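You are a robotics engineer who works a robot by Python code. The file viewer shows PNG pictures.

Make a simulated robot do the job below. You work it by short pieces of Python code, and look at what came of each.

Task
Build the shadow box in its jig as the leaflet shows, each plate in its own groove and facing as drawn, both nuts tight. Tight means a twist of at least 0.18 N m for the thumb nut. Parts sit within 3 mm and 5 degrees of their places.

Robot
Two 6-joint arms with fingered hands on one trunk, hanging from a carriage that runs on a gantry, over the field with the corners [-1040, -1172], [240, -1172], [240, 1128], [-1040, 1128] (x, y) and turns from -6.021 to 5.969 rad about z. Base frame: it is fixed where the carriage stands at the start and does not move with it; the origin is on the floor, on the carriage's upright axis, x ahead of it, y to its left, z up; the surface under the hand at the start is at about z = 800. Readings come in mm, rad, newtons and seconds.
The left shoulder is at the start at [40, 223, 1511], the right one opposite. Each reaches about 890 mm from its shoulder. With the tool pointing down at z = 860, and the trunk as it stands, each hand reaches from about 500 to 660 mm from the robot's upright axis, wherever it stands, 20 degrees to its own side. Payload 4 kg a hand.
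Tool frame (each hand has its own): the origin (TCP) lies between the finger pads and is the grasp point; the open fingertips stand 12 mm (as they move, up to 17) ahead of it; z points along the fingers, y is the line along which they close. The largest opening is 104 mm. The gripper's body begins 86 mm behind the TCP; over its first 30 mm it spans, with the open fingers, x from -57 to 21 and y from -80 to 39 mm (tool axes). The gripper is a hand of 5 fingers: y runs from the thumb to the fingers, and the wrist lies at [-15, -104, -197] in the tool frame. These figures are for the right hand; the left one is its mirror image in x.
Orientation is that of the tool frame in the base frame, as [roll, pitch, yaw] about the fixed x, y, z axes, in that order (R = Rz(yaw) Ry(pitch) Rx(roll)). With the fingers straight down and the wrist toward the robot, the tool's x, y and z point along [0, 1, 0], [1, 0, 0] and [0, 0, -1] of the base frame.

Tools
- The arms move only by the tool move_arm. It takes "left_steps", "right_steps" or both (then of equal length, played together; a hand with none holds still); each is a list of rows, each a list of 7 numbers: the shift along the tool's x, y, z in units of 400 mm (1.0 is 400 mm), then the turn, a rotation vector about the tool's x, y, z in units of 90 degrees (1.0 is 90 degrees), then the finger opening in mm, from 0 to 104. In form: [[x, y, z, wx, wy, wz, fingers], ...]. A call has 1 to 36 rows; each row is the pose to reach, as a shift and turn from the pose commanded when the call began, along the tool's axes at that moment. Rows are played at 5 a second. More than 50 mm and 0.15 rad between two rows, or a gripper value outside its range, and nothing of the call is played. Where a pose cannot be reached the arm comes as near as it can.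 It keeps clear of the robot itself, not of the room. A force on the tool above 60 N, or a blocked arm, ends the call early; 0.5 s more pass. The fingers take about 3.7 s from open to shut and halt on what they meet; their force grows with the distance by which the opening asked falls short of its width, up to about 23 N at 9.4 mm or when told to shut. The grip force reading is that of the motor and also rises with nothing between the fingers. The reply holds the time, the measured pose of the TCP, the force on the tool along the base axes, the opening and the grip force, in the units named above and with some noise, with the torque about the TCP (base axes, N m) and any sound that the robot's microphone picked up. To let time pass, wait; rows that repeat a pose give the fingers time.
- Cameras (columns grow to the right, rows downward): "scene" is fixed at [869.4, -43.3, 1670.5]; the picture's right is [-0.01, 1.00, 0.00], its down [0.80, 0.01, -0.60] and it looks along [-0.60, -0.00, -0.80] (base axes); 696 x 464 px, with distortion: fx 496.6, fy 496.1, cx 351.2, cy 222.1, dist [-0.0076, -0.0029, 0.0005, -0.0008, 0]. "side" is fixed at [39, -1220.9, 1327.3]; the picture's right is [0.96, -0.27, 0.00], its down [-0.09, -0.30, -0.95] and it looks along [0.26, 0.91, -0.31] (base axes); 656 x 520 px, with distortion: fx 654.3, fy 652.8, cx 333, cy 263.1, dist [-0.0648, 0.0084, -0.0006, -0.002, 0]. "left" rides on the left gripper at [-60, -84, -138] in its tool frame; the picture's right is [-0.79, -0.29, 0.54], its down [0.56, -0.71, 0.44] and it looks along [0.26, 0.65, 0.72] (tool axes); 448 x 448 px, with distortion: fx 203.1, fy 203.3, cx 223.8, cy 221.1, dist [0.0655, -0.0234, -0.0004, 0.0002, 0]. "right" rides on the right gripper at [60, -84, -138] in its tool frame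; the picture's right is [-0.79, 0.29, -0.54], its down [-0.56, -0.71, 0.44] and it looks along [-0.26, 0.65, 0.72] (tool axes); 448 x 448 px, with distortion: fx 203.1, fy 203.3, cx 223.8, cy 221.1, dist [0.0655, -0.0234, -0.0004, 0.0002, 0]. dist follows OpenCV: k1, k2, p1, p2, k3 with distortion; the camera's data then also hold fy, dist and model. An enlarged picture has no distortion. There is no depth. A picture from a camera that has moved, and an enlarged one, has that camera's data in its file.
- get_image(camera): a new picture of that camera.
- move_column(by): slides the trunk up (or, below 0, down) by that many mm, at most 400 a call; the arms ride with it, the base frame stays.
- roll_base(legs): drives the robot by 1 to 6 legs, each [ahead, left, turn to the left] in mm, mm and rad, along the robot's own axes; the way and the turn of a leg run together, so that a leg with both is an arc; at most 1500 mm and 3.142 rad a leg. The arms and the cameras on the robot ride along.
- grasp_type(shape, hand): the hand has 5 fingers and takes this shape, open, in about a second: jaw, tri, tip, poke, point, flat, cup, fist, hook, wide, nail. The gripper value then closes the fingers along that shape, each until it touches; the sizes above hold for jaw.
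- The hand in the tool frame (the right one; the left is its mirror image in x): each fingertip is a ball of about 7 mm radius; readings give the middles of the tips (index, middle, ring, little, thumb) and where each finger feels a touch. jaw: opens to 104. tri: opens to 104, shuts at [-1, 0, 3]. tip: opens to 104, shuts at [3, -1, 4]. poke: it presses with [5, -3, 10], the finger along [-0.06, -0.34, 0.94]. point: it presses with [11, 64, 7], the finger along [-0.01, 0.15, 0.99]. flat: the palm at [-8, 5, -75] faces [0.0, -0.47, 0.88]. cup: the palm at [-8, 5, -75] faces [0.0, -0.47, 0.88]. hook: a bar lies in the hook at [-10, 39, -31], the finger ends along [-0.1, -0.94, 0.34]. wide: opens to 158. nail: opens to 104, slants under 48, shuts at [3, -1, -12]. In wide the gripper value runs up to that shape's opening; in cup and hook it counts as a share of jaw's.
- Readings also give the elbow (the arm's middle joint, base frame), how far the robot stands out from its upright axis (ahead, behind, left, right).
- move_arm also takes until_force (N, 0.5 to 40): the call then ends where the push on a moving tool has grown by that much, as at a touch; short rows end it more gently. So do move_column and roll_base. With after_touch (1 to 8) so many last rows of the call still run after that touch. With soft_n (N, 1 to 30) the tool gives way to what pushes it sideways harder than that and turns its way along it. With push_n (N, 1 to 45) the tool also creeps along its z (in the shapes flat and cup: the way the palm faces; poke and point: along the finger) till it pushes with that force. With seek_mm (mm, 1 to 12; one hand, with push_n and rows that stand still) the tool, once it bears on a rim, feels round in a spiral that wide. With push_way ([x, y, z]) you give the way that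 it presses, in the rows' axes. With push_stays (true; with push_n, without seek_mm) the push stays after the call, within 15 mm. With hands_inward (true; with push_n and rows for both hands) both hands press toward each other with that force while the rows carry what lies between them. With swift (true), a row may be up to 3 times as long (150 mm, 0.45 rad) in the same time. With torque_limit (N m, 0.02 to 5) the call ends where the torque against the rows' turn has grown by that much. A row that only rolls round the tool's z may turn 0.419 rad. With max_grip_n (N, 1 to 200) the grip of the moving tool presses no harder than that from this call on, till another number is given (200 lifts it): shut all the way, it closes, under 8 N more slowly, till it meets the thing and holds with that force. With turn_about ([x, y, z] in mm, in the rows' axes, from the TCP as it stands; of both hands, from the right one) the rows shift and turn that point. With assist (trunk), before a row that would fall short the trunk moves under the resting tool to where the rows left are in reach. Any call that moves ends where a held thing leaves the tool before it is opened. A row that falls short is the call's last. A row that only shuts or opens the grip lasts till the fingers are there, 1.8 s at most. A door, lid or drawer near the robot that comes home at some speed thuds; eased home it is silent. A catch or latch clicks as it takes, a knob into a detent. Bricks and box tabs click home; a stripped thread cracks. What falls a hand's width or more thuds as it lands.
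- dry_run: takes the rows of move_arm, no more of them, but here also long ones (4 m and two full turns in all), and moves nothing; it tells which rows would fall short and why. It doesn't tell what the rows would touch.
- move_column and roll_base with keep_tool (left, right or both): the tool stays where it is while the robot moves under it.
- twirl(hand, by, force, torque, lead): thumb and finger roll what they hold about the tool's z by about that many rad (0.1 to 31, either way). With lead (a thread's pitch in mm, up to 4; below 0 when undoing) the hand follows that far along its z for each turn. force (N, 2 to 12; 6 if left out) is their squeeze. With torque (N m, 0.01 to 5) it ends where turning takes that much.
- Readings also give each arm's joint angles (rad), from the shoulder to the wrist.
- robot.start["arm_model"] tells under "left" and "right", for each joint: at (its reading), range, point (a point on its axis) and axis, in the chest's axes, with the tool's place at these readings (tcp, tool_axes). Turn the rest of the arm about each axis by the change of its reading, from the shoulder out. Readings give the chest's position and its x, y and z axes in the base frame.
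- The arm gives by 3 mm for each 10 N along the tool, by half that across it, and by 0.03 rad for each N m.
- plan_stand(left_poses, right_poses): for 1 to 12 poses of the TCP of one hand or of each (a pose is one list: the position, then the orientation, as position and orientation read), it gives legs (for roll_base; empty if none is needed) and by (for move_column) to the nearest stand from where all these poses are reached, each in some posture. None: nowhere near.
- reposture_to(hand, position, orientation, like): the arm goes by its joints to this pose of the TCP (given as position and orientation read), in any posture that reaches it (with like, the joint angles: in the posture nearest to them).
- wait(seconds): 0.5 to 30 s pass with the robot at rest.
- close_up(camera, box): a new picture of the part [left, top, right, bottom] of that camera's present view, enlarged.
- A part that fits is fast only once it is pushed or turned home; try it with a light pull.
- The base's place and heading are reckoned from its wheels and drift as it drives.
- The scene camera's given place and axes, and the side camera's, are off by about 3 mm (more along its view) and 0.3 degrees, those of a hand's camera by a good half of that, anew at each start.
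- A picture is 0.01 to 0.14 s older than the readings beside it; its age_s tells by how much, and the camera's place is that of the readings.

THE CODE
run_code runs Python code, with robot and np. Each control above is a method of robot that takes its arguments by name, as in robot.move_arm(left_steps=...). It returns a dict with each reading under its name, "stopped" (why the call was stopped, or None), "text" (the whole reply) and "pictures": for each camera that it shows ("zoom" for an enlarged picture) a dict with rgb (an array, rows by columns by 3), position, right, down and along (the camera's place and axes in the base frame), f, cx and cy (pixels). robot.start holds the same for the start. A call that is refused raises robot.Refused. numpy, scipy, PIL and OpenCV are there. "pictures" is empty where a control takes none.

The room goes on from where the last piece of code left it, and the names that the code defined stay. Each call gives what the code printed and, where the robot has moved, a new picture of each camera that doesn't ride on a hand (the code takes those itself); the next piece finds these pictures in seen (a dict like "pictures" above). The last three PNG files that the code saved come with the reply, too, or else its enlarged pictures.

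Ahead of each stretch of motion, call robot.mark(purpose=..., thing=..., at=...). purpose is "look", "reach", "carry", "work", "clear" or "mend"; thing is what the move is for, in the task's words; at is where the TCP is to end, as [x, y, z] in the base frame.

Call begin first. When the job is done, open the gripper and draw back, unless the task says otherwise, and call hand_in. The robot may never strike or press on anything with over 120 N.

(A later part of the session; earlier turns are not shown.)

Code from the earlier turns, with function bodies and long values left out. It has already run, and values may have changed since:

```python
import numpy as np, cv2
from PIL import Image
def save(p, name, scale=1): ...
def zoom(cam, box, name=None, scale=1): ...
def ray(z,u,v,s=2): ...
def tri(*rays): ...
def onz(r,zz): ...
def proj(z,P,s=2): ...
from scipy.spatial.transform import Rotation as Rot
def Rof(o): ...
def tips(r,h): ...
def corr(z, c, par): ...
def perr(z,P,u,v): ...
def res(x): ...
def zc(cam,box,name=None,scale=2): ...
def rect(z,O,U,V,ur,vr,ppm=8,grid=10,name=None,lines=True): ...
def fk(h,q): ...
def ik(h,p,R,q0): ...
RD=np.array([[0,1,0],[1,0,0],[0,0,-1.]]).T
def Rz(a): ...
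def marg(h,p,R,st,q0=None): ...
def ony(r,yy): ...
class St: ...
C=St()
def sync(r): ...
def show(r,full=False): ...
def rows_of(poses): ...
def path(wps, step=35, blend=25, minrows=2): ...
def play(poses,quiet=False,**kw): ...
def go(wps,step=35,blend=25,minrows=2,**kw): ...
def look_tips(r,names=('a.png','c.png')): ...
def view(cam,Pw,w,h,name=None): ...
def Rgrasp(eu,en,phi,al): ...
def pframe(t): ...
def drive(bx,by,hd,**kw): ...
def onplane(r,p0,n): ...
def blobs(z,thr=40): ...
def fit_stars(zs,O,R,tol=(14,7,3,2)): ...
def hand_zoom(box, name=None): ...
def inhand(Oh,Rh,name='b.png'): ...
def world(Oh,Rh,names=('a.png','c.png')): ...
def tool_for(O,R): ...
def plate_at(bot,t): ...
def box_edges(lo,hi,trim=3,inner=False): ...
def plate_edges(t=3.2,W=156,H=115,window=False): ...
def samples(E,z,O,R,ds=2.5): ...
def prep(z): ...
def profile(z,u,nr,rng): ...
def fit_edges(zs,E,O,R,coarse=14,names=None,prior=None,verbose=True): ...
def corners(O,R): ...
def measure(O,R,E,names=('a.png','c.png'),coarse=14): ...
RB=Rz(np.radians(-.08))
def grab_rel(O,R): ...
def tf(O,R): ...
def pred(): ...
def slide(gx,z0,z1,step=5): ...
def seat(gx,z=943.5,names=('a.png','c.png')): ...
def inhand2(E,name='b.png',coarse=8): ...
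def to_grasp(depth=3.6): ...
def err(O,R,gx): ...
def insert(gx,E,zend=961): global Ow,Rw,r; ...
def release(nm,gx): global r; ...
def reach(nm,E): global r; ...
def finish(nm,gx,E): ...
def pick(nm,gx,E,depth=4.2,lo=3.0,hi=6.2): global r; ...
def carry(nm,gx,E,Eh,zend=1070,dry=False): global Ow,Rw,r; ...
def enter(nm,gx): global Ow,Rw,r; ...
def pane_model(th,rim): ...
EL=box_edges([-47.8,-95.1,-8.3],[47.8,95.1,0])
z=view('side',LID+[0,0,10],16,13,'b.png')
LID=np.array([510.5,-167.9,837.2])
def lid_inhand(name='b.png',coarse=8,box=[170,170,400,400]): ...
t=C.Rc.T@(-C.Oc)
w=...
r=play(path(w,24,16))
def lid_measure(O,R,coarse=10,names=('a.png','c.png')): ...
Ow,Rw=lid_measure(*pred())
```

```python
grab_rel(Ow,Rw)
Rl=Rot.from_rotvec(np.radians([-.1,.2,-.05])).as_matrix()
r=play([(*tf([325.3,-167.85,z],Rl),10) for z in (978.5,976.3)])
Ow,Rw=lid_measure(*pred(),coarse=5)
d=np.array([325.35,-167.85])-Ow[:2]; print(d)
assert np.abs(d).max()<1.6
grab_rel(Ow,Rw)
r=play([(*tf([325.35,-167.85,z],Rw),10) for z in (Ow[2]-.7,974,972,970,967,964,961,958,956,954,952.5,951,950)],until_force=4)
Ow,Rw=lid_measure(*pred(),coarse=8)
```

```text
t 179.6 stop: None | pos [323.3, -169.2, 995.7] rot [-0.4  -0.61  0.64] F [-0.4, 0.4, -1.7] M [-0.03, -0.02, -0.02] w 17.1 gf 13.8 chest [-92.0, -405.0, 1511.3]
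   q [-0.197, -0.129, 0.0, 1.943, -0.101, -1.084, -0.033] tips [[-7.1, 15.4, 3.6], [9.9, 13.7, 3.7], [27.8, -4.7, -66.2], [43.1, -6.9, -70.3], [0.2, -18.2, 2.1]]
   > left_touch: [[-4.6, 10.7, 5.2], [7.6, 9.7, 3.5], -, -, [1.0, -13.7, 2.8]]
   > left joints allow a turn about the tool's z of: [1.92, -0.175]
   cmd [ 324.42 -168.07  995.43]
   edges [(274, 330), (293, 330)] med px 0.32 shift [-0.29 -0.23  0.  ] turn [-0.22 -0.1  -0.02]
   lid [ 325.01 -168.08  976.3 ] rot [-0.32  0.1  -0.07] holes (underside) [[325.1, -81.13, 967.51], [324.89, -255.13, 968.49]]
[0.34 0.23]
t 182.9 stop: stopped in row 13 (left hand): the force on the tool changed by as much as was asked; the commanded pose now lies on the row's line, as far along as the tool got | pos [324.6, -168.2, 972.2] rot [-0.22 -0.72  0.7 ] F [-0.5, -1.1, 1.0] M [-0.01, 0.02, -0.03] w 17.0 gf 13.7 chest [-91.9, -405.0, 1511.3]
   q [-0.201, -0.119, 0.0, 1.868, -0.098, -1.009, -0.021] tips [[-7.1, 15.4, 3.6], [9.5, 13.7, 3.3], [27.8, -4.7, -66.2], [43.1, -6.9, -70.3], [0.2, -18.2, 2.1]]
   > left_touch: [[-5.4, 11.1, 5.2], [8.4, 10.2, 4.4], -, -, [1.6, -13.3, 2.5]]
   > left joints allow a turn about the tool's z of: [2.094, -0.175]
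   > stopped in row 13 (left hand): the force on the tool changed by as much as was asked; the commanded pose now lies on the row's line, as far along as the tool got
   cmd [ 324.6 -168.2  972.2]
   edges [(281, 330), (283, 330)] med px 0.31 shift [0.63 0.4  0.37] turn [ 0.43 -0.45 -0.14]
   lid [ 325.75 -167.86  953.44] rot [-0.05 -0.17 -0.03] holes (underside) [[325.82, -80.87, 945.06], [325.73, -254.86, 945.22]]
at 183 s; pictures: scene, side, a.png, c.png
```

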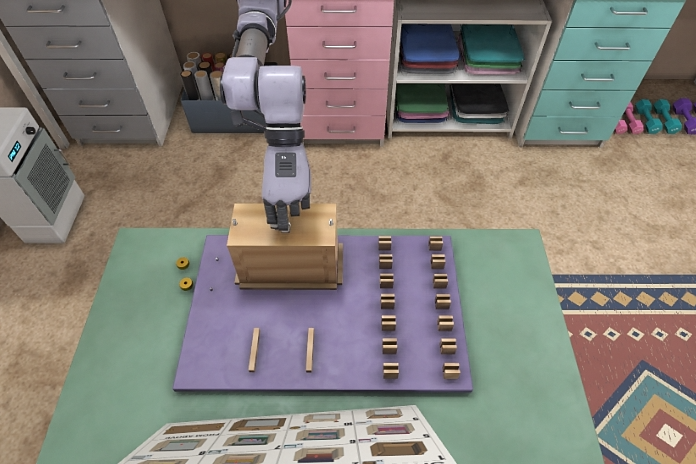

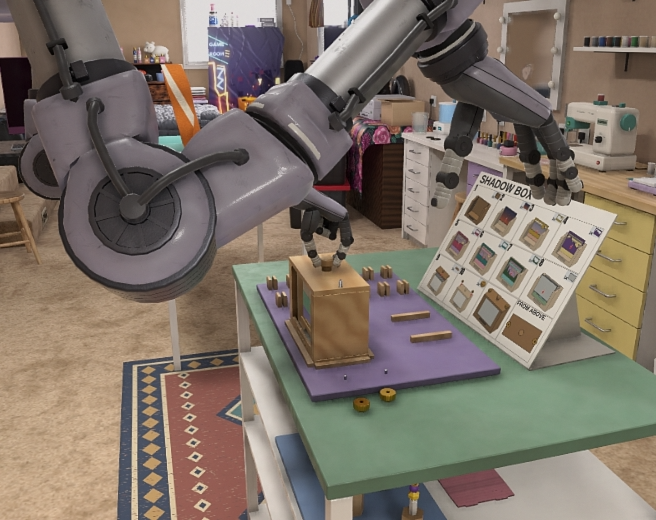

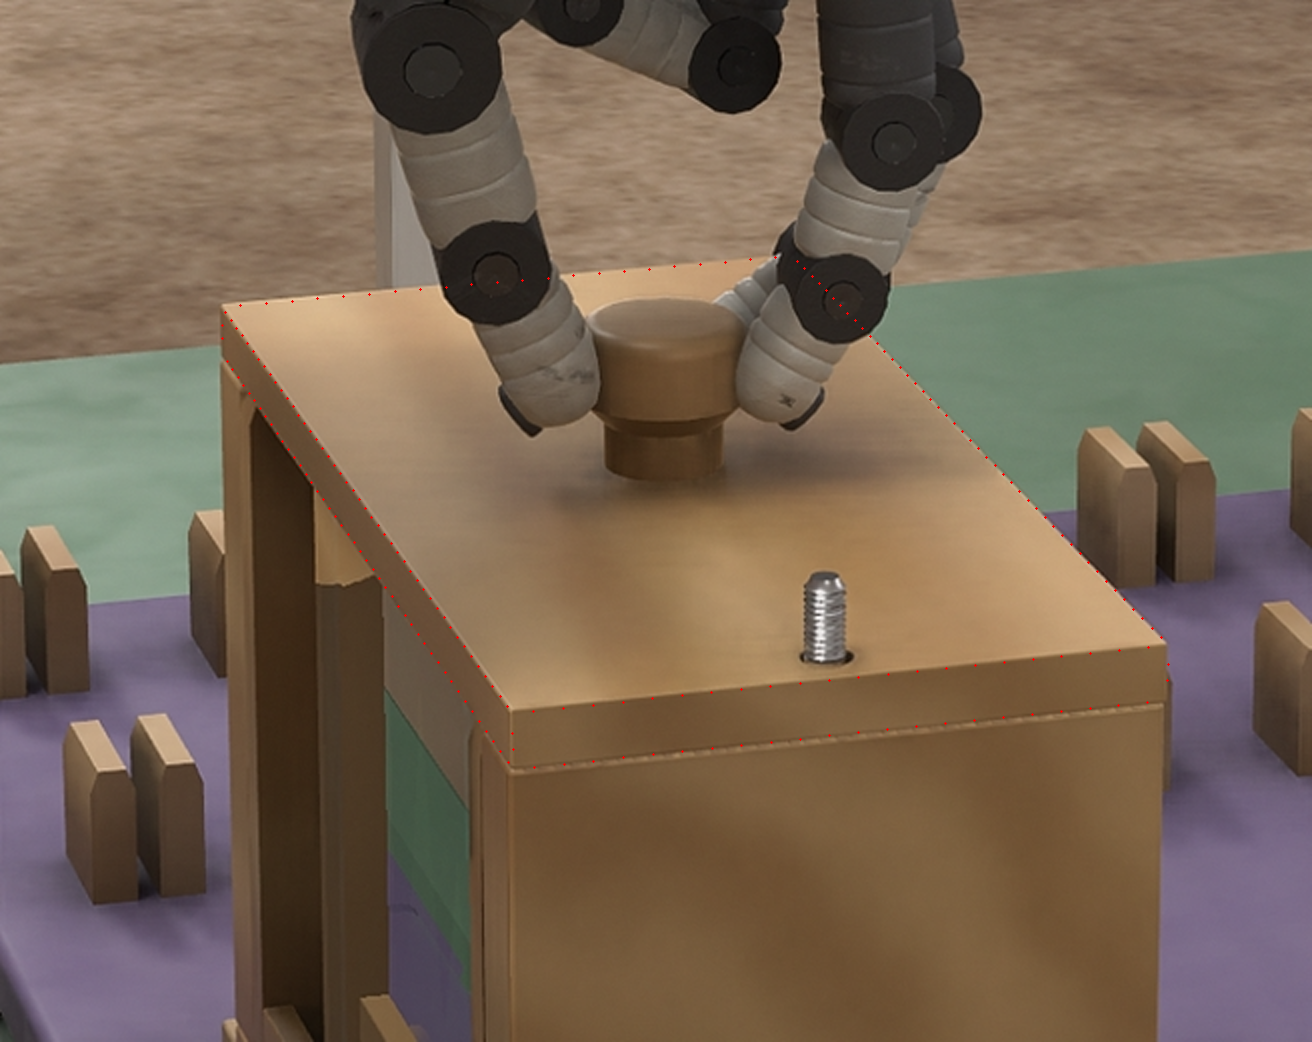

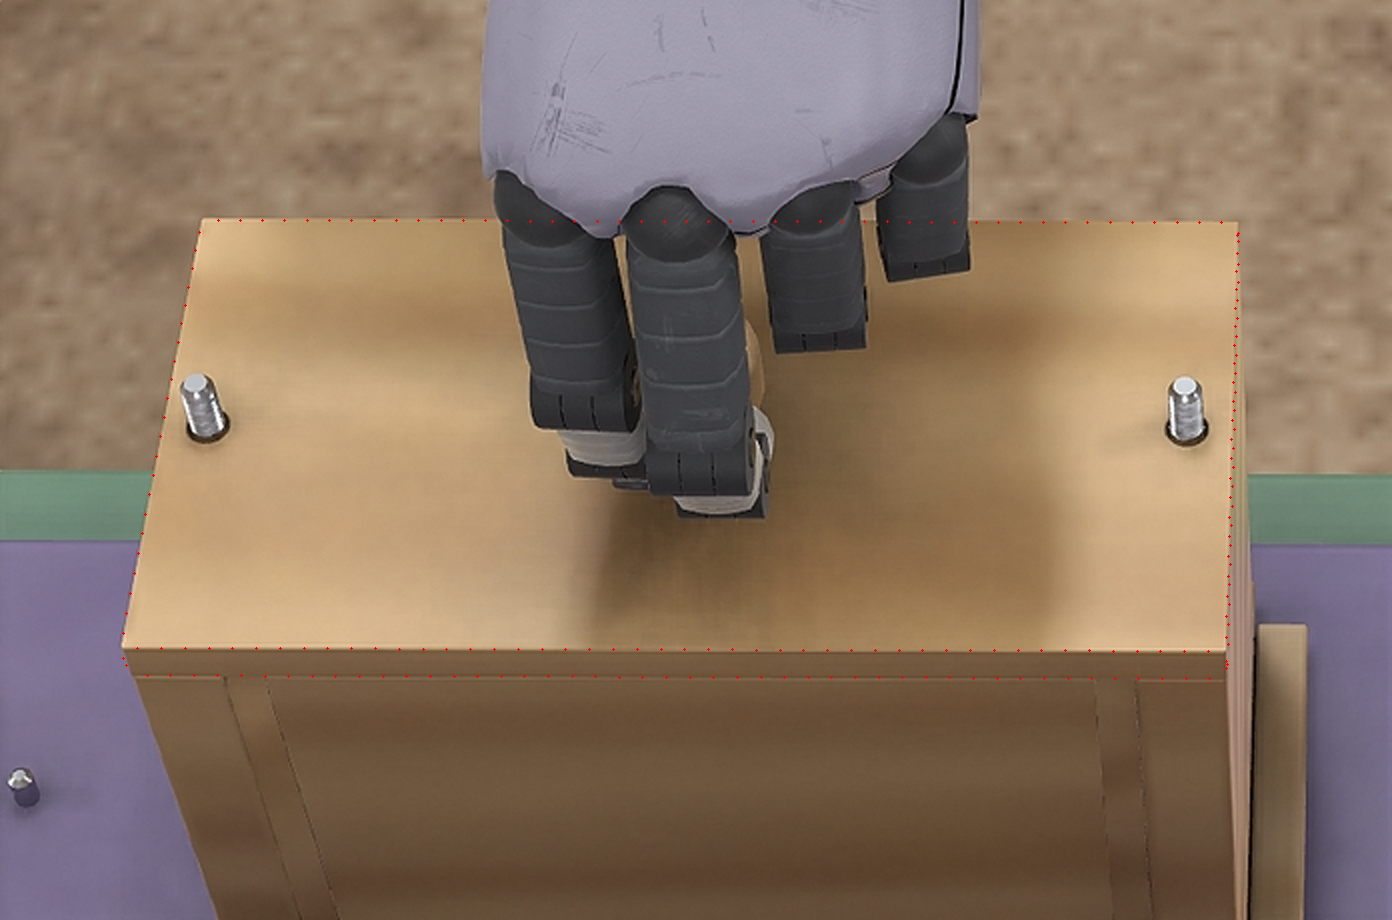

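```python
NUT=[np.array([319.1,-390.1,814.8]),np.array([368.2,-373.1,814.8])]
STUD=[np.array([325.35,-80.9,966.]),np.array([325.3,-254.8,966.])]
qr=np.array(r['right_joint angles']); pr,Rr,ptsr=fk('right',qr); ptsr=np.array(ptsr+[pr]); print(ptsr.round(0))
CS=np.array([39,-1220.9,1327.3])
def segdist(a,b,c,d):
    A=np.linspace(a,b,60);B=np.linspace(c,d,30); return np.linalg.norm(A[:,None]-B[None],axis=2).min()
def occl(st,P):
    W=(Rz(st[2])@ptsr.T).T+[st[0],st[1],1510.5+st[3]]
    return min(segdist(CS,P,W[i],W[i+1])-rad for i,rad in ((2,62),(3,60),(4,40),(5,45),(6,70)))
res=[]
for bx in (-120,-92,-60):
  for by in (-405,-450,-500,-550):
    for hd in (-.2,-.4,-.6):
      st=(bx,by,hd,0); row=[]
      for P in (NUT[0],NUT[1],STUD[0]+[0,0,10],STUD[1]+[0,0,10]):
          best=None
          sh=np.array([bx,by])+(Rz(hd)@[40,223,0])[:2]; yaw=np.arctan2(P[1]-sh[1],P[0]-sh[0])
          m,q=marg('left',P,Rz(yaw)@RD,st)
          row.append((round(float(m),2),round(float(yaw),2),round(float(q[3]),1)))
      print(st,row,[round(occl(st,P)) for P in (STUD[0]+[0,0,25],STUD[1]+[0,0,25],NUT[1])])
```

```text
[[  40. -152.    0.]
 [  40. -223.    0.]
 [  57. -271.  -90.]
 [ 126. -383. -294.]
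 [ 219. -369. -250.]
 [ 359. -255. -127.]
 [ 392. -255. -171.]
 [ 464. -240. -324.]]
(-120, -405, -0.2, 0) [(0.12, -0.5, 1.1), (0.18, -0.42, 1.0), (0.64, 0.3, 1.9), (0.26, -0.17, 1.9)] [44, 35, 85]
(-120, -405, -0.4, 0) [(0.24, -0.51, 1.3), (0.3, -0.41, 1.2), (0.54, 0.4, 1.9), (0.46, -0.12, 2.0)] [-14, -22, 29]
(-120, -405, -0.6, 0) [(0.35, -0.48, 1.4), (0.42, -0.37, 1.3), (0.22, 0.52, 2.0), (0.47, -0.04, 2.0)] [-53, -47, 3]
(-120, -450, -0.2, 0) [(0.19, -0.4, 1.2), (0.24, -0.32, 1.1), (0.68, 0.41, 1.8), (0.38, -0.04, 1.9)] [49, 40, 73]
(-120, -450, -0.4, 0) [(0.3, -0.39, 1.3), (0.36, -0.3, 1.2), (0.47, 0.51, 1.9), (0.52, 0.02, 2.0)] [-10, -17, 13]
(-120, -450, -0.6, 0) [(0.41, -0.35, 1.4), (0.48, -0.25, 1.3), (0.11, 0.63, 1.9), (0.47, 0.12, 2.0)] [-56, -53, -23]
(-120, -500, -0.2, 0) [(0.26, -0.28, 1.2), (0.31, -0.2, 1.1), (0.73, 0.52, 1.8), (0.51, 0.1, 1.9)] [36, 46, 65]
(-120, -500, -0.4, 0) [(0.37, -0.25, 1.3), (0.43, -0.17, 1.2), (0.38, 0.62, 1.8), (0.53, 0.17, 2.0)] [-5, -11, 3]
(-120, -500, -0.6, 0) [(0.48, -0.18, 1.4), (0.55, -0.1, 1.3), (-0.04, 0.73, 1.8), (0.39, 0.28, 2.0)] [-64, -57, -50]
(-120, -550, -0.2, 0) [(0.33, -0.14, 1.3), (0.38, -0.08, 1.1), (0.73, 0.62, 1.7), (0.62, 0.23, 1.9)] [23, 34, 63]
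(-120, -550, -0.4, 0) [(0.45, -0.09, 1.3), (0.5, -0.04, 1.2), (0.29, 0.71, 1.8), (0.56, 0.32, 2.0)] [0, -5, 3]
(-120, -550, -0.6, 0) [(0.55, -0.01, 1.3), (0.62, 0.05, 1.3), (-0.17, 0.82, 1.7), (0.29, 0.44, 2.0)] [-62, -61, -68]
(-92, -405, -0.2, 0) [(0.11, -0.54, 1.2), (0.16, -0.44, 1.1), (0.58, 0.33, 1.9), (0.23, -0.18, 2.0)] [42, 60, 101]
(-92, -405, -0.4, 0) [(0.22, -0.55, 1.3), (0.28, -0.44, 1.2), (0.46, 0.43, 2.0), (0.42, -0.13, 2.0)] [11, 3, 41]
(-92, -405, -0.6, 0) [(0.32, -0.53, 1.4), (0.4, -0.41, 1.3), (0.18, 0.56, 2.0), (0.44, -0.04, 2.1)] [-60, -67, -5]
(-92, -450, -0.2, 0) [(0.17, -0.43, 1.3), (0.22, -0.34, 1.2), (0.62, 0.44, 1.9), (0.35, -0.05, 2.0)] [27, 46, 92]
(-92, -450, -0.4, 0) [(0.28, -0.42, 1.4), (0.34, -0.32, 1.3), (0.39, 0.55, 1.9), (0.47, 0.02, 2.0)] [15, 9, 30]
(-92, -450, -0.6, 0) [(0.38, -0.38, 1.4), (0.46, -0.27, 1.3), (0.07, 0.68, 2.0), (0.41, 0.13, 2.1)] [-54, -58, -29]
(-92, -500, -0.2, 0) [(0.24, -0.3, 1.3), (0.29, -0.22, 1.2), (0.66, 0.56, 1.8), (0.49, 0.1, 2.0)] [11, 27, 77]
(-92, -500, -0.4, 0) [(0.35, -0.27, 1.4), (0.41, -0.18, 1.3), (0.3, 0.66, 1.9), (0.49, 0.19, 2.0)] [20, 15, 25]
(-92, -500, -0.6, 0) [(0.45, -0.2, 1.4), (0.52, -0.11, 1.3), (-0.08, 0.78, 1.9), (0.33, 0.31, 2.0)] [-50, -54, -47]
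(-92, -550, -0.2, 0) [(0.32, -0.15, 1.3), (0.37, -0.09, 1.2), (0.63, 0.66, 1.8), (0.57, 0.25, 1.9)] [-4, 9, 49]
(-92, -550, -0.4, 0) [(0.43, -0.1, 1.4), (0.49, -0.04, 1.3), (0.2, 0.76, 1.8), (0.5, 0.34, 2.0)] [25, 20, 28]
(-92, -550, -0.6, 0) [(0.52, -0.01, 1.4), (0.59, 0.05, 1.3), (-0.22, 0.87, 1.8), (0.24, 0.48, 2.0)] [-45, -49, -44]
(-60, -405, -0.2, 0) [(0.09, -0.58, 1.3), (0.14, -0.48, 1.2), (0.53, 0.36, 2.0), (0.2, -0.2, 2.0)] [16, 41, 116]
(-60, -405, -0.4, 0) [(0.19, -0.6, 1.4), (0.25, -0.48, 1.3), (0.39, 0.47, 2.0), (0.37, -0.15, 2.1)] [40, 32, 59]
(-60, -405, -0.6, 0) [(0.29, -0.59, 1.5), (0.36, -0.45, 1.4), (0.14, 0.62, 2.0), (0.4, -0.05, 2.1)] [-31, -38, -2]
(-60, -450, -0.2, 0) [(0.15, -0.47, 1.4), (0.2, -0.37, 1.3), (0.56, 0.48, 1.9), (0.32, -0.05, 2.0)] [0, 22, 89]
(-60, -450, -0.4, 0) [(0.26, -0.47, 1.4), (0.32, -0.36, 1.3), (0.32, 0.6, 2.0), (0.43, 0.02, 2.1)] [44, 37, 53]
(-60, -450, -0.6, 0) [(0.35, -0.43, 1.5), (0.42, -0.3, 1.4), (0.04, 0.74, 2.0), (0.35, 0.15, 2.1)] [-27, -33, -17]
(-60, -500, -0.2, 0) [(0.23, -0.33, 1.4), (0.28, -0.24, 1.3), (0.56, 0.6, 1.9), (0.47, 0.11, 2.0)] [-16, 1, 60]
(-60, -500, -0.4, 0) [(0.33, -0.3, 1.4), (0.39, -0.2, 1.4), (0.22, 0.72, 1.9), (0.45, 0.21, 2.1)] [45, 43, 52]
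(-60, -500, -0.6, 0) [(0.42, -0.23, 1.4), (0.49, -0.13, 1.4), (-0.12, 0.85, 1.9), (0.28, 0.35, 2.1)] [-21, -27, -20]
(-60, -550, -0.2, 0) [(0.3, -0.17, 1.4), (0.35, -0.1, 1.3), (0.52, 0.71, 1.8), (0.51, 0.27, 2.0)] [-33, -19, 31]
(-60, -550, -0.4, 0) [(0.4, -0.12, 1.4), (0.47, -0.04, 1.3), (0.11, 0.82, 1.9), (0.42, 0.38, 2.0)] [27, 42, 57]
(-60, -550, -0.6, 0) [(0.49, -0.01, 1.4), (0.56, 0.06, 1.4), (-0.28, 0.94, 1.8), (0.2, 0.53, 2.1)] [-17, -21, -15]
at 183 s; pictures: none, as the robot has not moved
```

```python
robot.mark(purpose='clear',thing='lid',at=[324.6,-168.2,1012.0])
p0=C.p.copy()
r=play([(p0,C.R,36)]+[(p0+[0,0,h],RD if h>12 else C.R,36) for h in (6,18,32,40)])
robot.mark(purpose='reach',thing='thumb nut',at=[320.5,-387.5,815.0])
r=robot.grasp_type(shape='tip',hand='left'); show(r); C.g=104
NS=(-120,-500,-.2,0)
r=drive(*NS[:3])
Ow,Rw=lid_measure(np.array([325.5,-167.9,953.3]),RB,coarse=4)
```

```text
t 185.3 stop: None | pos [326.7, -168.8, 1012.2] rot [ 0.23 -0.26  0.24] F [-0.7, -0.3, 0.1] M [-0.02, 0.0, -0.01] w 36.1 gf 0.2 chest [-91.9, -405.0, 1511.3]
   q [-0.187, -0.138, 0.0, 1.988, -0.11, -1.148, -0.054] tips [[-8.6, 25.2, 3.8], [10.1, 24.7, 4.0], [26.1, -7.4, -56.3], [42.1, -10.1, -62.2], [0.9, -26.8, 2.8]]
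   > left joints allow a turn about the tool's z of: [1.92, 0.0]
   cmd [ 324.6 -168.2 1012.2]
t 186.2 stop: None | pos [326.6, -168.7, 1011.9] rot [ 0.23 -0.15  0.18] F [0.2, 0.2, -0.6] M [0.0, 0.01, 0.03] w 104.1 gf 0.0 chest [-91.9, -405.0, 1511.3]
   q [-0.185, -0.138, 0.0, 1.986, -0.108, -1.148, -0.054] tips [[-10.2, 56.9, 2.3], [9.5, -3.0, -44.3], [26.1, -7.4, -56.3], [42.1, -10.1, -62.2], [0.0, -58.5, 2.2]]
t 187.6 stop: None | pos [335.2, -350.5, 1010.3] rot [  0.16  -0.16 -11.1 ] F [0.1, 0.1, -0.5] M [0.02, -0.05, -0.04] w 104.1 gf 0.0 chest [-120.1, -500.4, 1509.7]
   q [-0.185, -0.138, 0.0, 1.986, -0.108, -1.148, -0.054] tips [[-10.9, 57.8, 2.7], [9.7, -3.5, -47.1], [26.1, -7.4, -56.3], [42.1, -10.1, -62.2], [0.0, -59.7, 0.8]]
   base [-120.1 -500.4   -0.2] [-120.0, -498.9, -0.201] right [286.7, -827.7, 1187.6]
   edges [(261, 330), (322, 330)] med px 0.28 shift [0.15 0.01 0.09] turn [-0.04 -0.14  0.04]
   lid [ 325.65 -167.89  953.39] rot [-0.04 -0.14 -0.04] holes (underside) [[325.72, -80.89, 945.03], [325.61, -254.89, 945.14]]
at 188 s; pictures: scene, side, a.png, c.png
```

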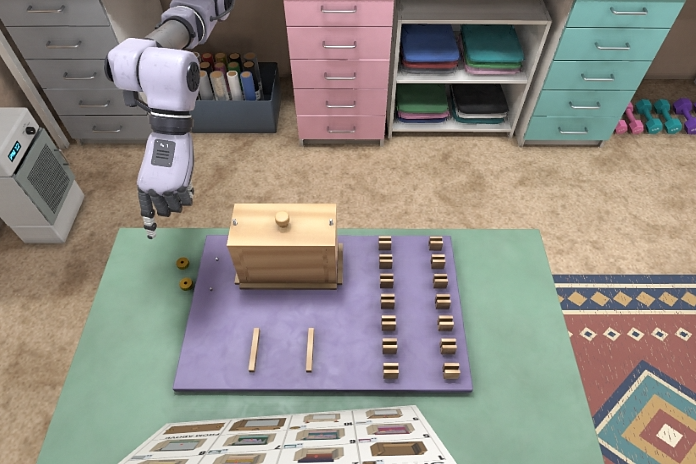

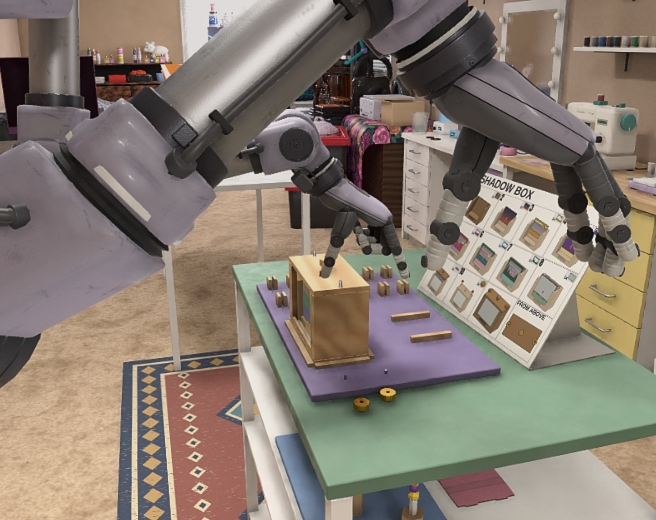

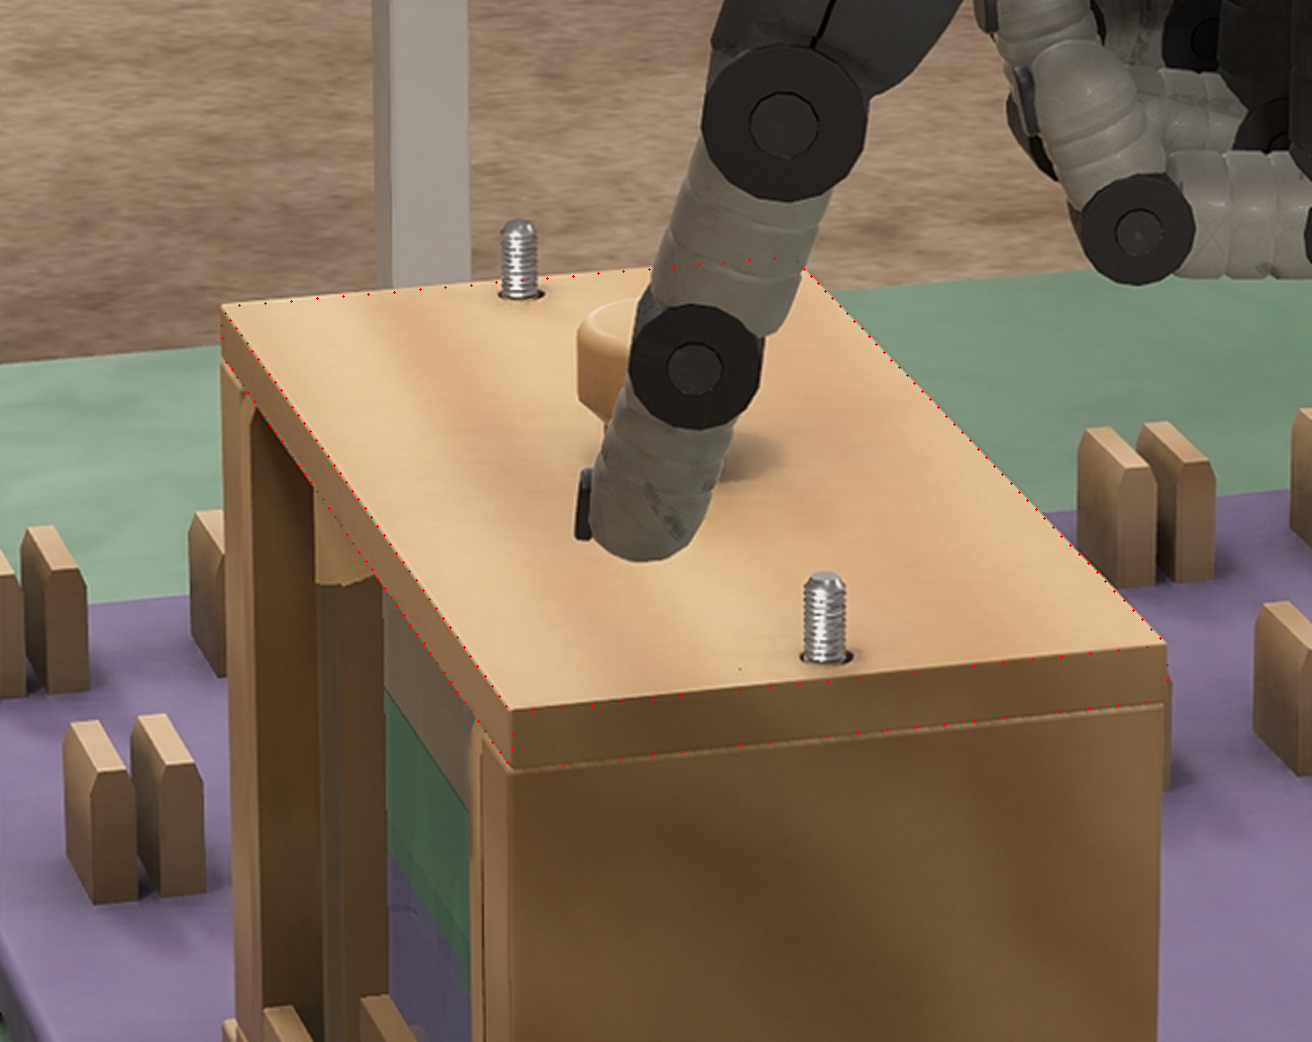

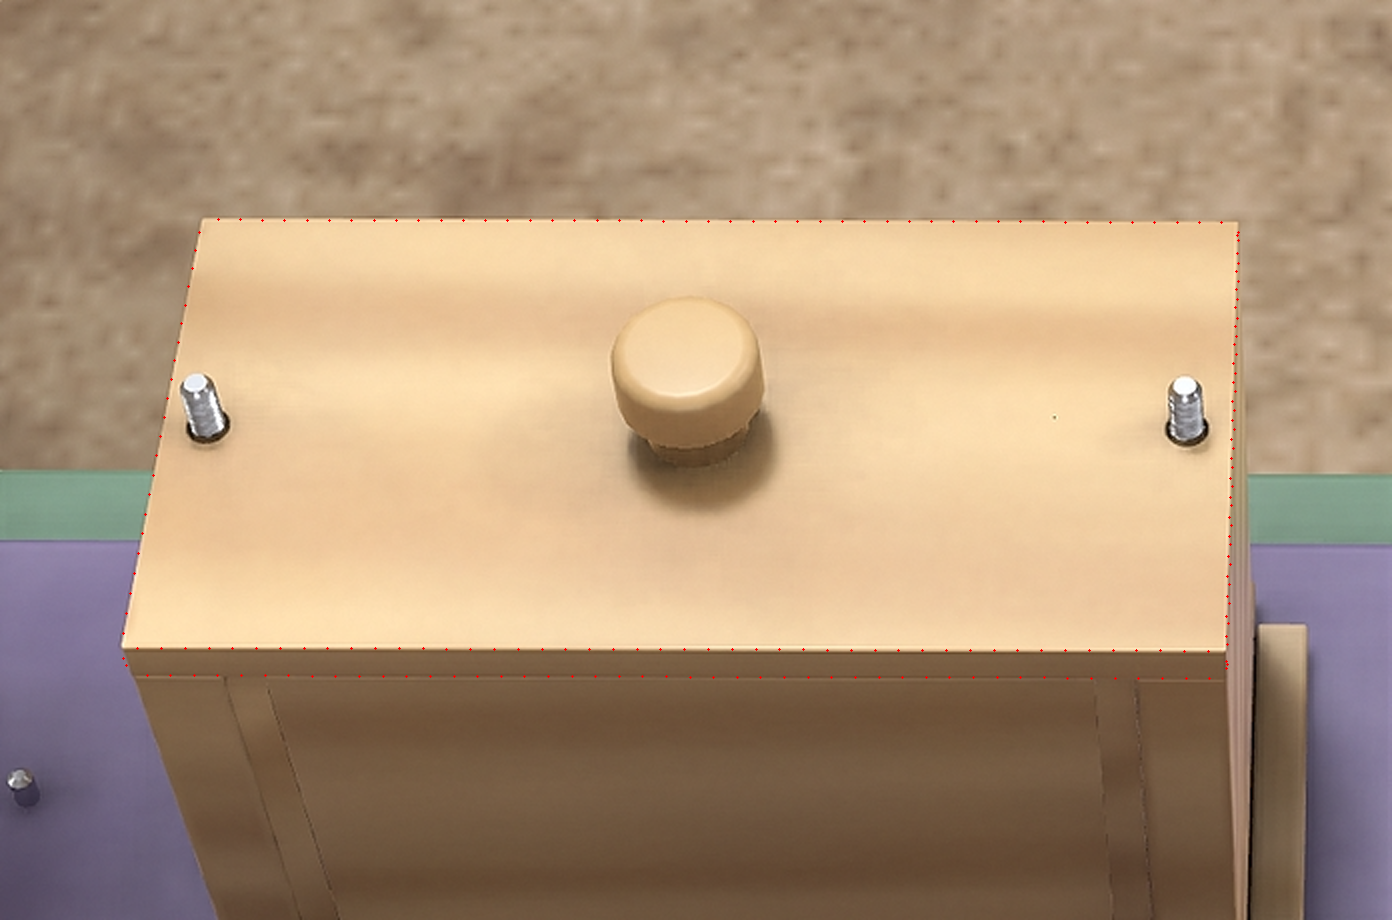

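```python
def ring(rad,z,up,n=24,side=True):
    E=[]
    for i in range(n):
        a,b=2*np.pi*(i+.2)/n,2*np.pi*(i+.8)/n; m=(a+b)/2
        nz=np.array([0,0,up*1.]); 
        E.append((np.array([rad*np.cos(a),rad*np.sin(a),z]),np.array([rad*np.cos(b),rad*np.sin(b),z]),nz,np.array([np.cos(m),np.sin(m),0]) if side else nz))
    return E
def draw_nut(z,O,R,name,rings=((12.2,0),(12.2,-9),(6.5,-14),(3,0)),extra=()):
    im=cv2.resize(np.asarray(z['rgb']).astype(np.uint8),None,fx=2,fy=2,interpolation=cv2.INTER_CUBIC)
    a=np.linspace(0,2*np.pi,36,endpoint=False)
    for rad,zz in rings:
        for u in proj(z,O+np.c_[rad*np.cos(a),rad*np.sin(a),0*a+zz]@R.T): cv2.circle(im,(int(round(u[0])),int(round(u[1]))),1,(255,0,0),-1)
    for P in extra:
        u=proj(z,P); cv2.drawMarker(im,(int(round(u[0])),int(round(u[1]))),(0,255,255),cv2.MARKER_CROSS,14,1)
    Image.fromarray(im).save(name)
c=NUT[0]-[0,0,7]
zs=[view('side',c,18,14),view('scene',c,18,12)]
draw_nut(zs[0],NUT[0],np.eye(3),'a.png'); draw_nut(zs[1],NUT[0],np.eye(3),'c.png')
for S_ in STUD:
    print([(y,round(float(marg('left',S_+[0,0,5],Rz(y)@RD,NS)[0]),2)) for y in (1.0,.7,.4,.1,-.2,-.5,-.8,-1.1,-1.4)])
```

```text
[(1.0, 0.73), (0.7, 0.76), (0.4, 0.73), (0.1, 0.68), (-0.2, 0.66), (-0.5, 0.69), (-0.8, 0.78), (-1.1, 0.92), (-1.4, 0.73)]
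[(1.0, 0.29), (0.7, 0.34), (0.4, 0.41), (0.1, 0.5), (-0.2, 0.59), (-0.5, 0.59), (-0.8, 0.62), (-1.1, 0.69), (-1.4, 0.65)]
at 188 s; pictures: a.png, c.png
```

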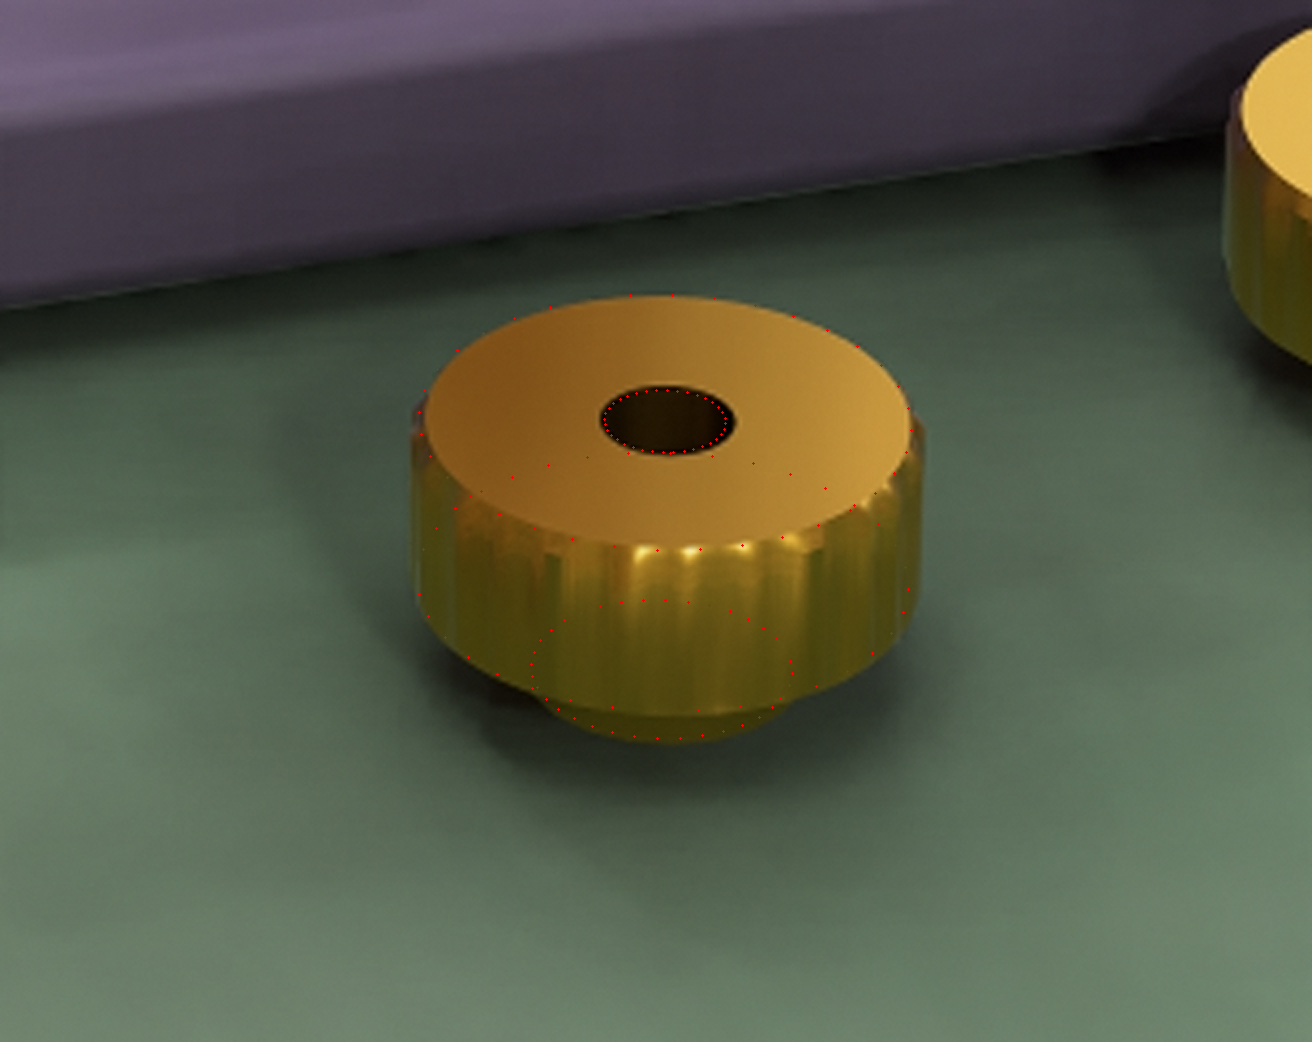

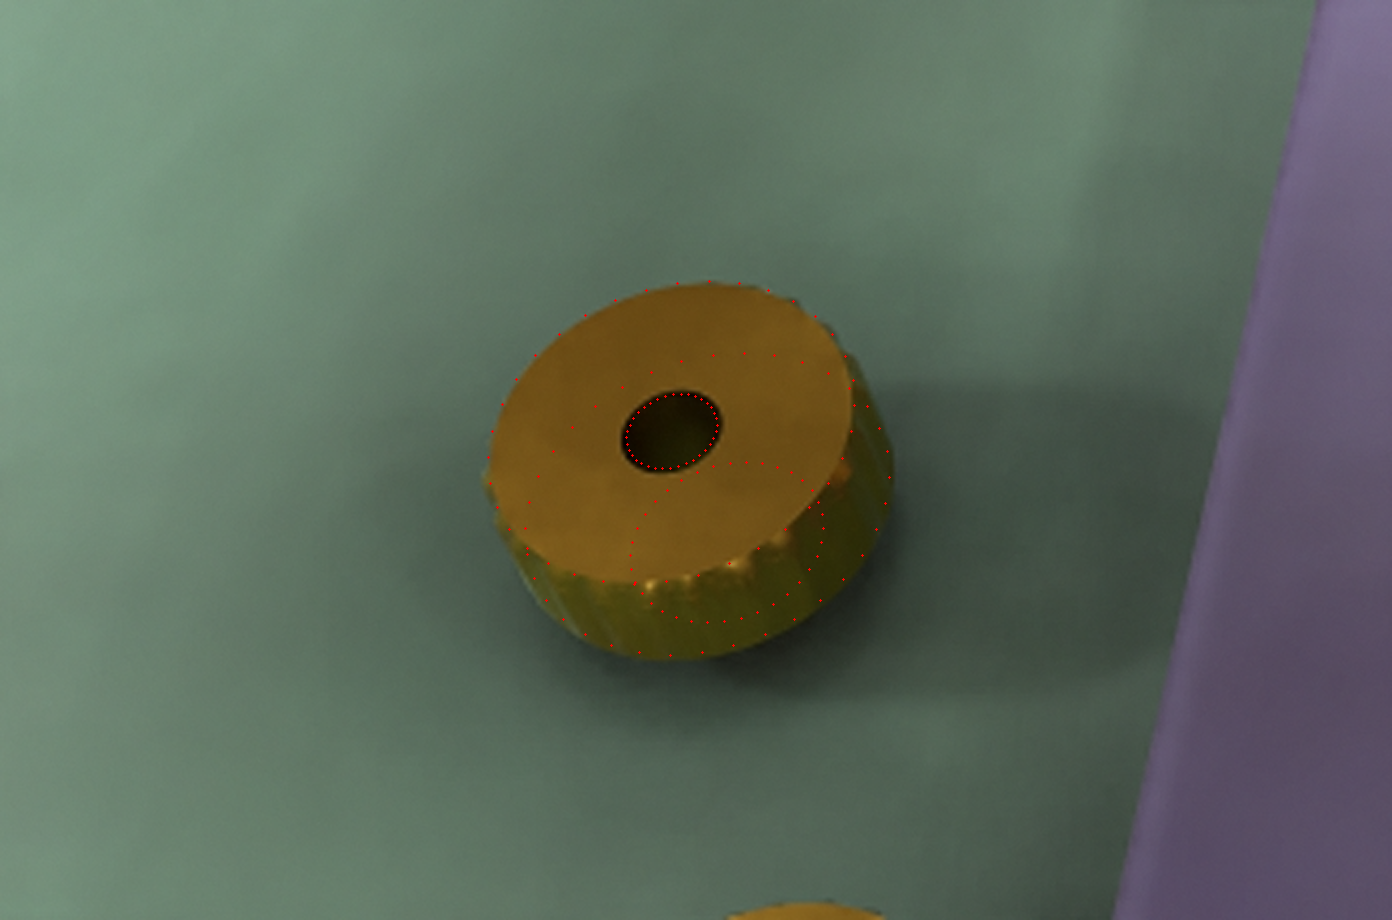

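```python
EN=ring(11.9,0,1)+ring(3.35,0,1,12,False)+ring(12.5,-9.2,-1)
RN=Rz(-.28)@RD
PC=np.array([-3.7,-1.0,3.3])
g=NUT[0]+[0,0,-4.5]-RN@PC; print(g)
r=go([(g+[3,6,110],RN,38),(g+[0,0,50],RN,38),(g+[0,0,18],RN,38)],step=20,blend=20)
print(tips(r,'left')[[0,4]])
def nut_inhand(name='b.png',coarse=8,E=None,box=[215,240,285,310]):
    z=hand_zoom(box); O,R=fit_edges([z],E or EN,C.Oc,C.Rc,coarse,[name]); C.Oc,C.Rc=O,R
    print('   nut top in tool',O,'axis',R[:,2]); return z
C.Oc=C.R.T@(NUT[0]-C.p); C.Rc=C.R.T.copy(); print(C.Oc)
zh=hand_zoom([180,210,300,330]); draw_nut(zh,C.Oc,C.Rc,'b.png',extra=np.array(r['left_fingertips'])[[0,4]])
zs=look_tips(r)
```

```text
[ 321.08 -386.82  813.6 ]
t 190.5 stop: None | pos [319.8, -386.7, 831.0] rot [  0.25   0.12 -15.8 ] F [-0.7, 0.7, 0.0] M [0.0, 0.01, 0.02] w 37.0 gf 0.0 chest [-120.1, -500.7, 1509.7]
   q [-0.126, -0.143, 0.0, 1.333, -0.113, -0.567, -0.066] tips [[-8.9, 24.4, 4.2], [9.7, -3.5, -47.1], [26.1, -7.4, -56.3], [42.1, -10.1, -62.2], [-0.5, -27.2, 3.2]]
   > left joints allow a turn about the tool's z of: [2.269, -0.349]
   cmd [ 321.08 -386.82  831.6 ]
[[ 340.85 -401.89  826.7 ]
 [ 293.49 -379.76  827.87]]
[-3.7 -1.  16.8]
at 190 s; pictures: scene, side, b.png, a.png, c.png
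```

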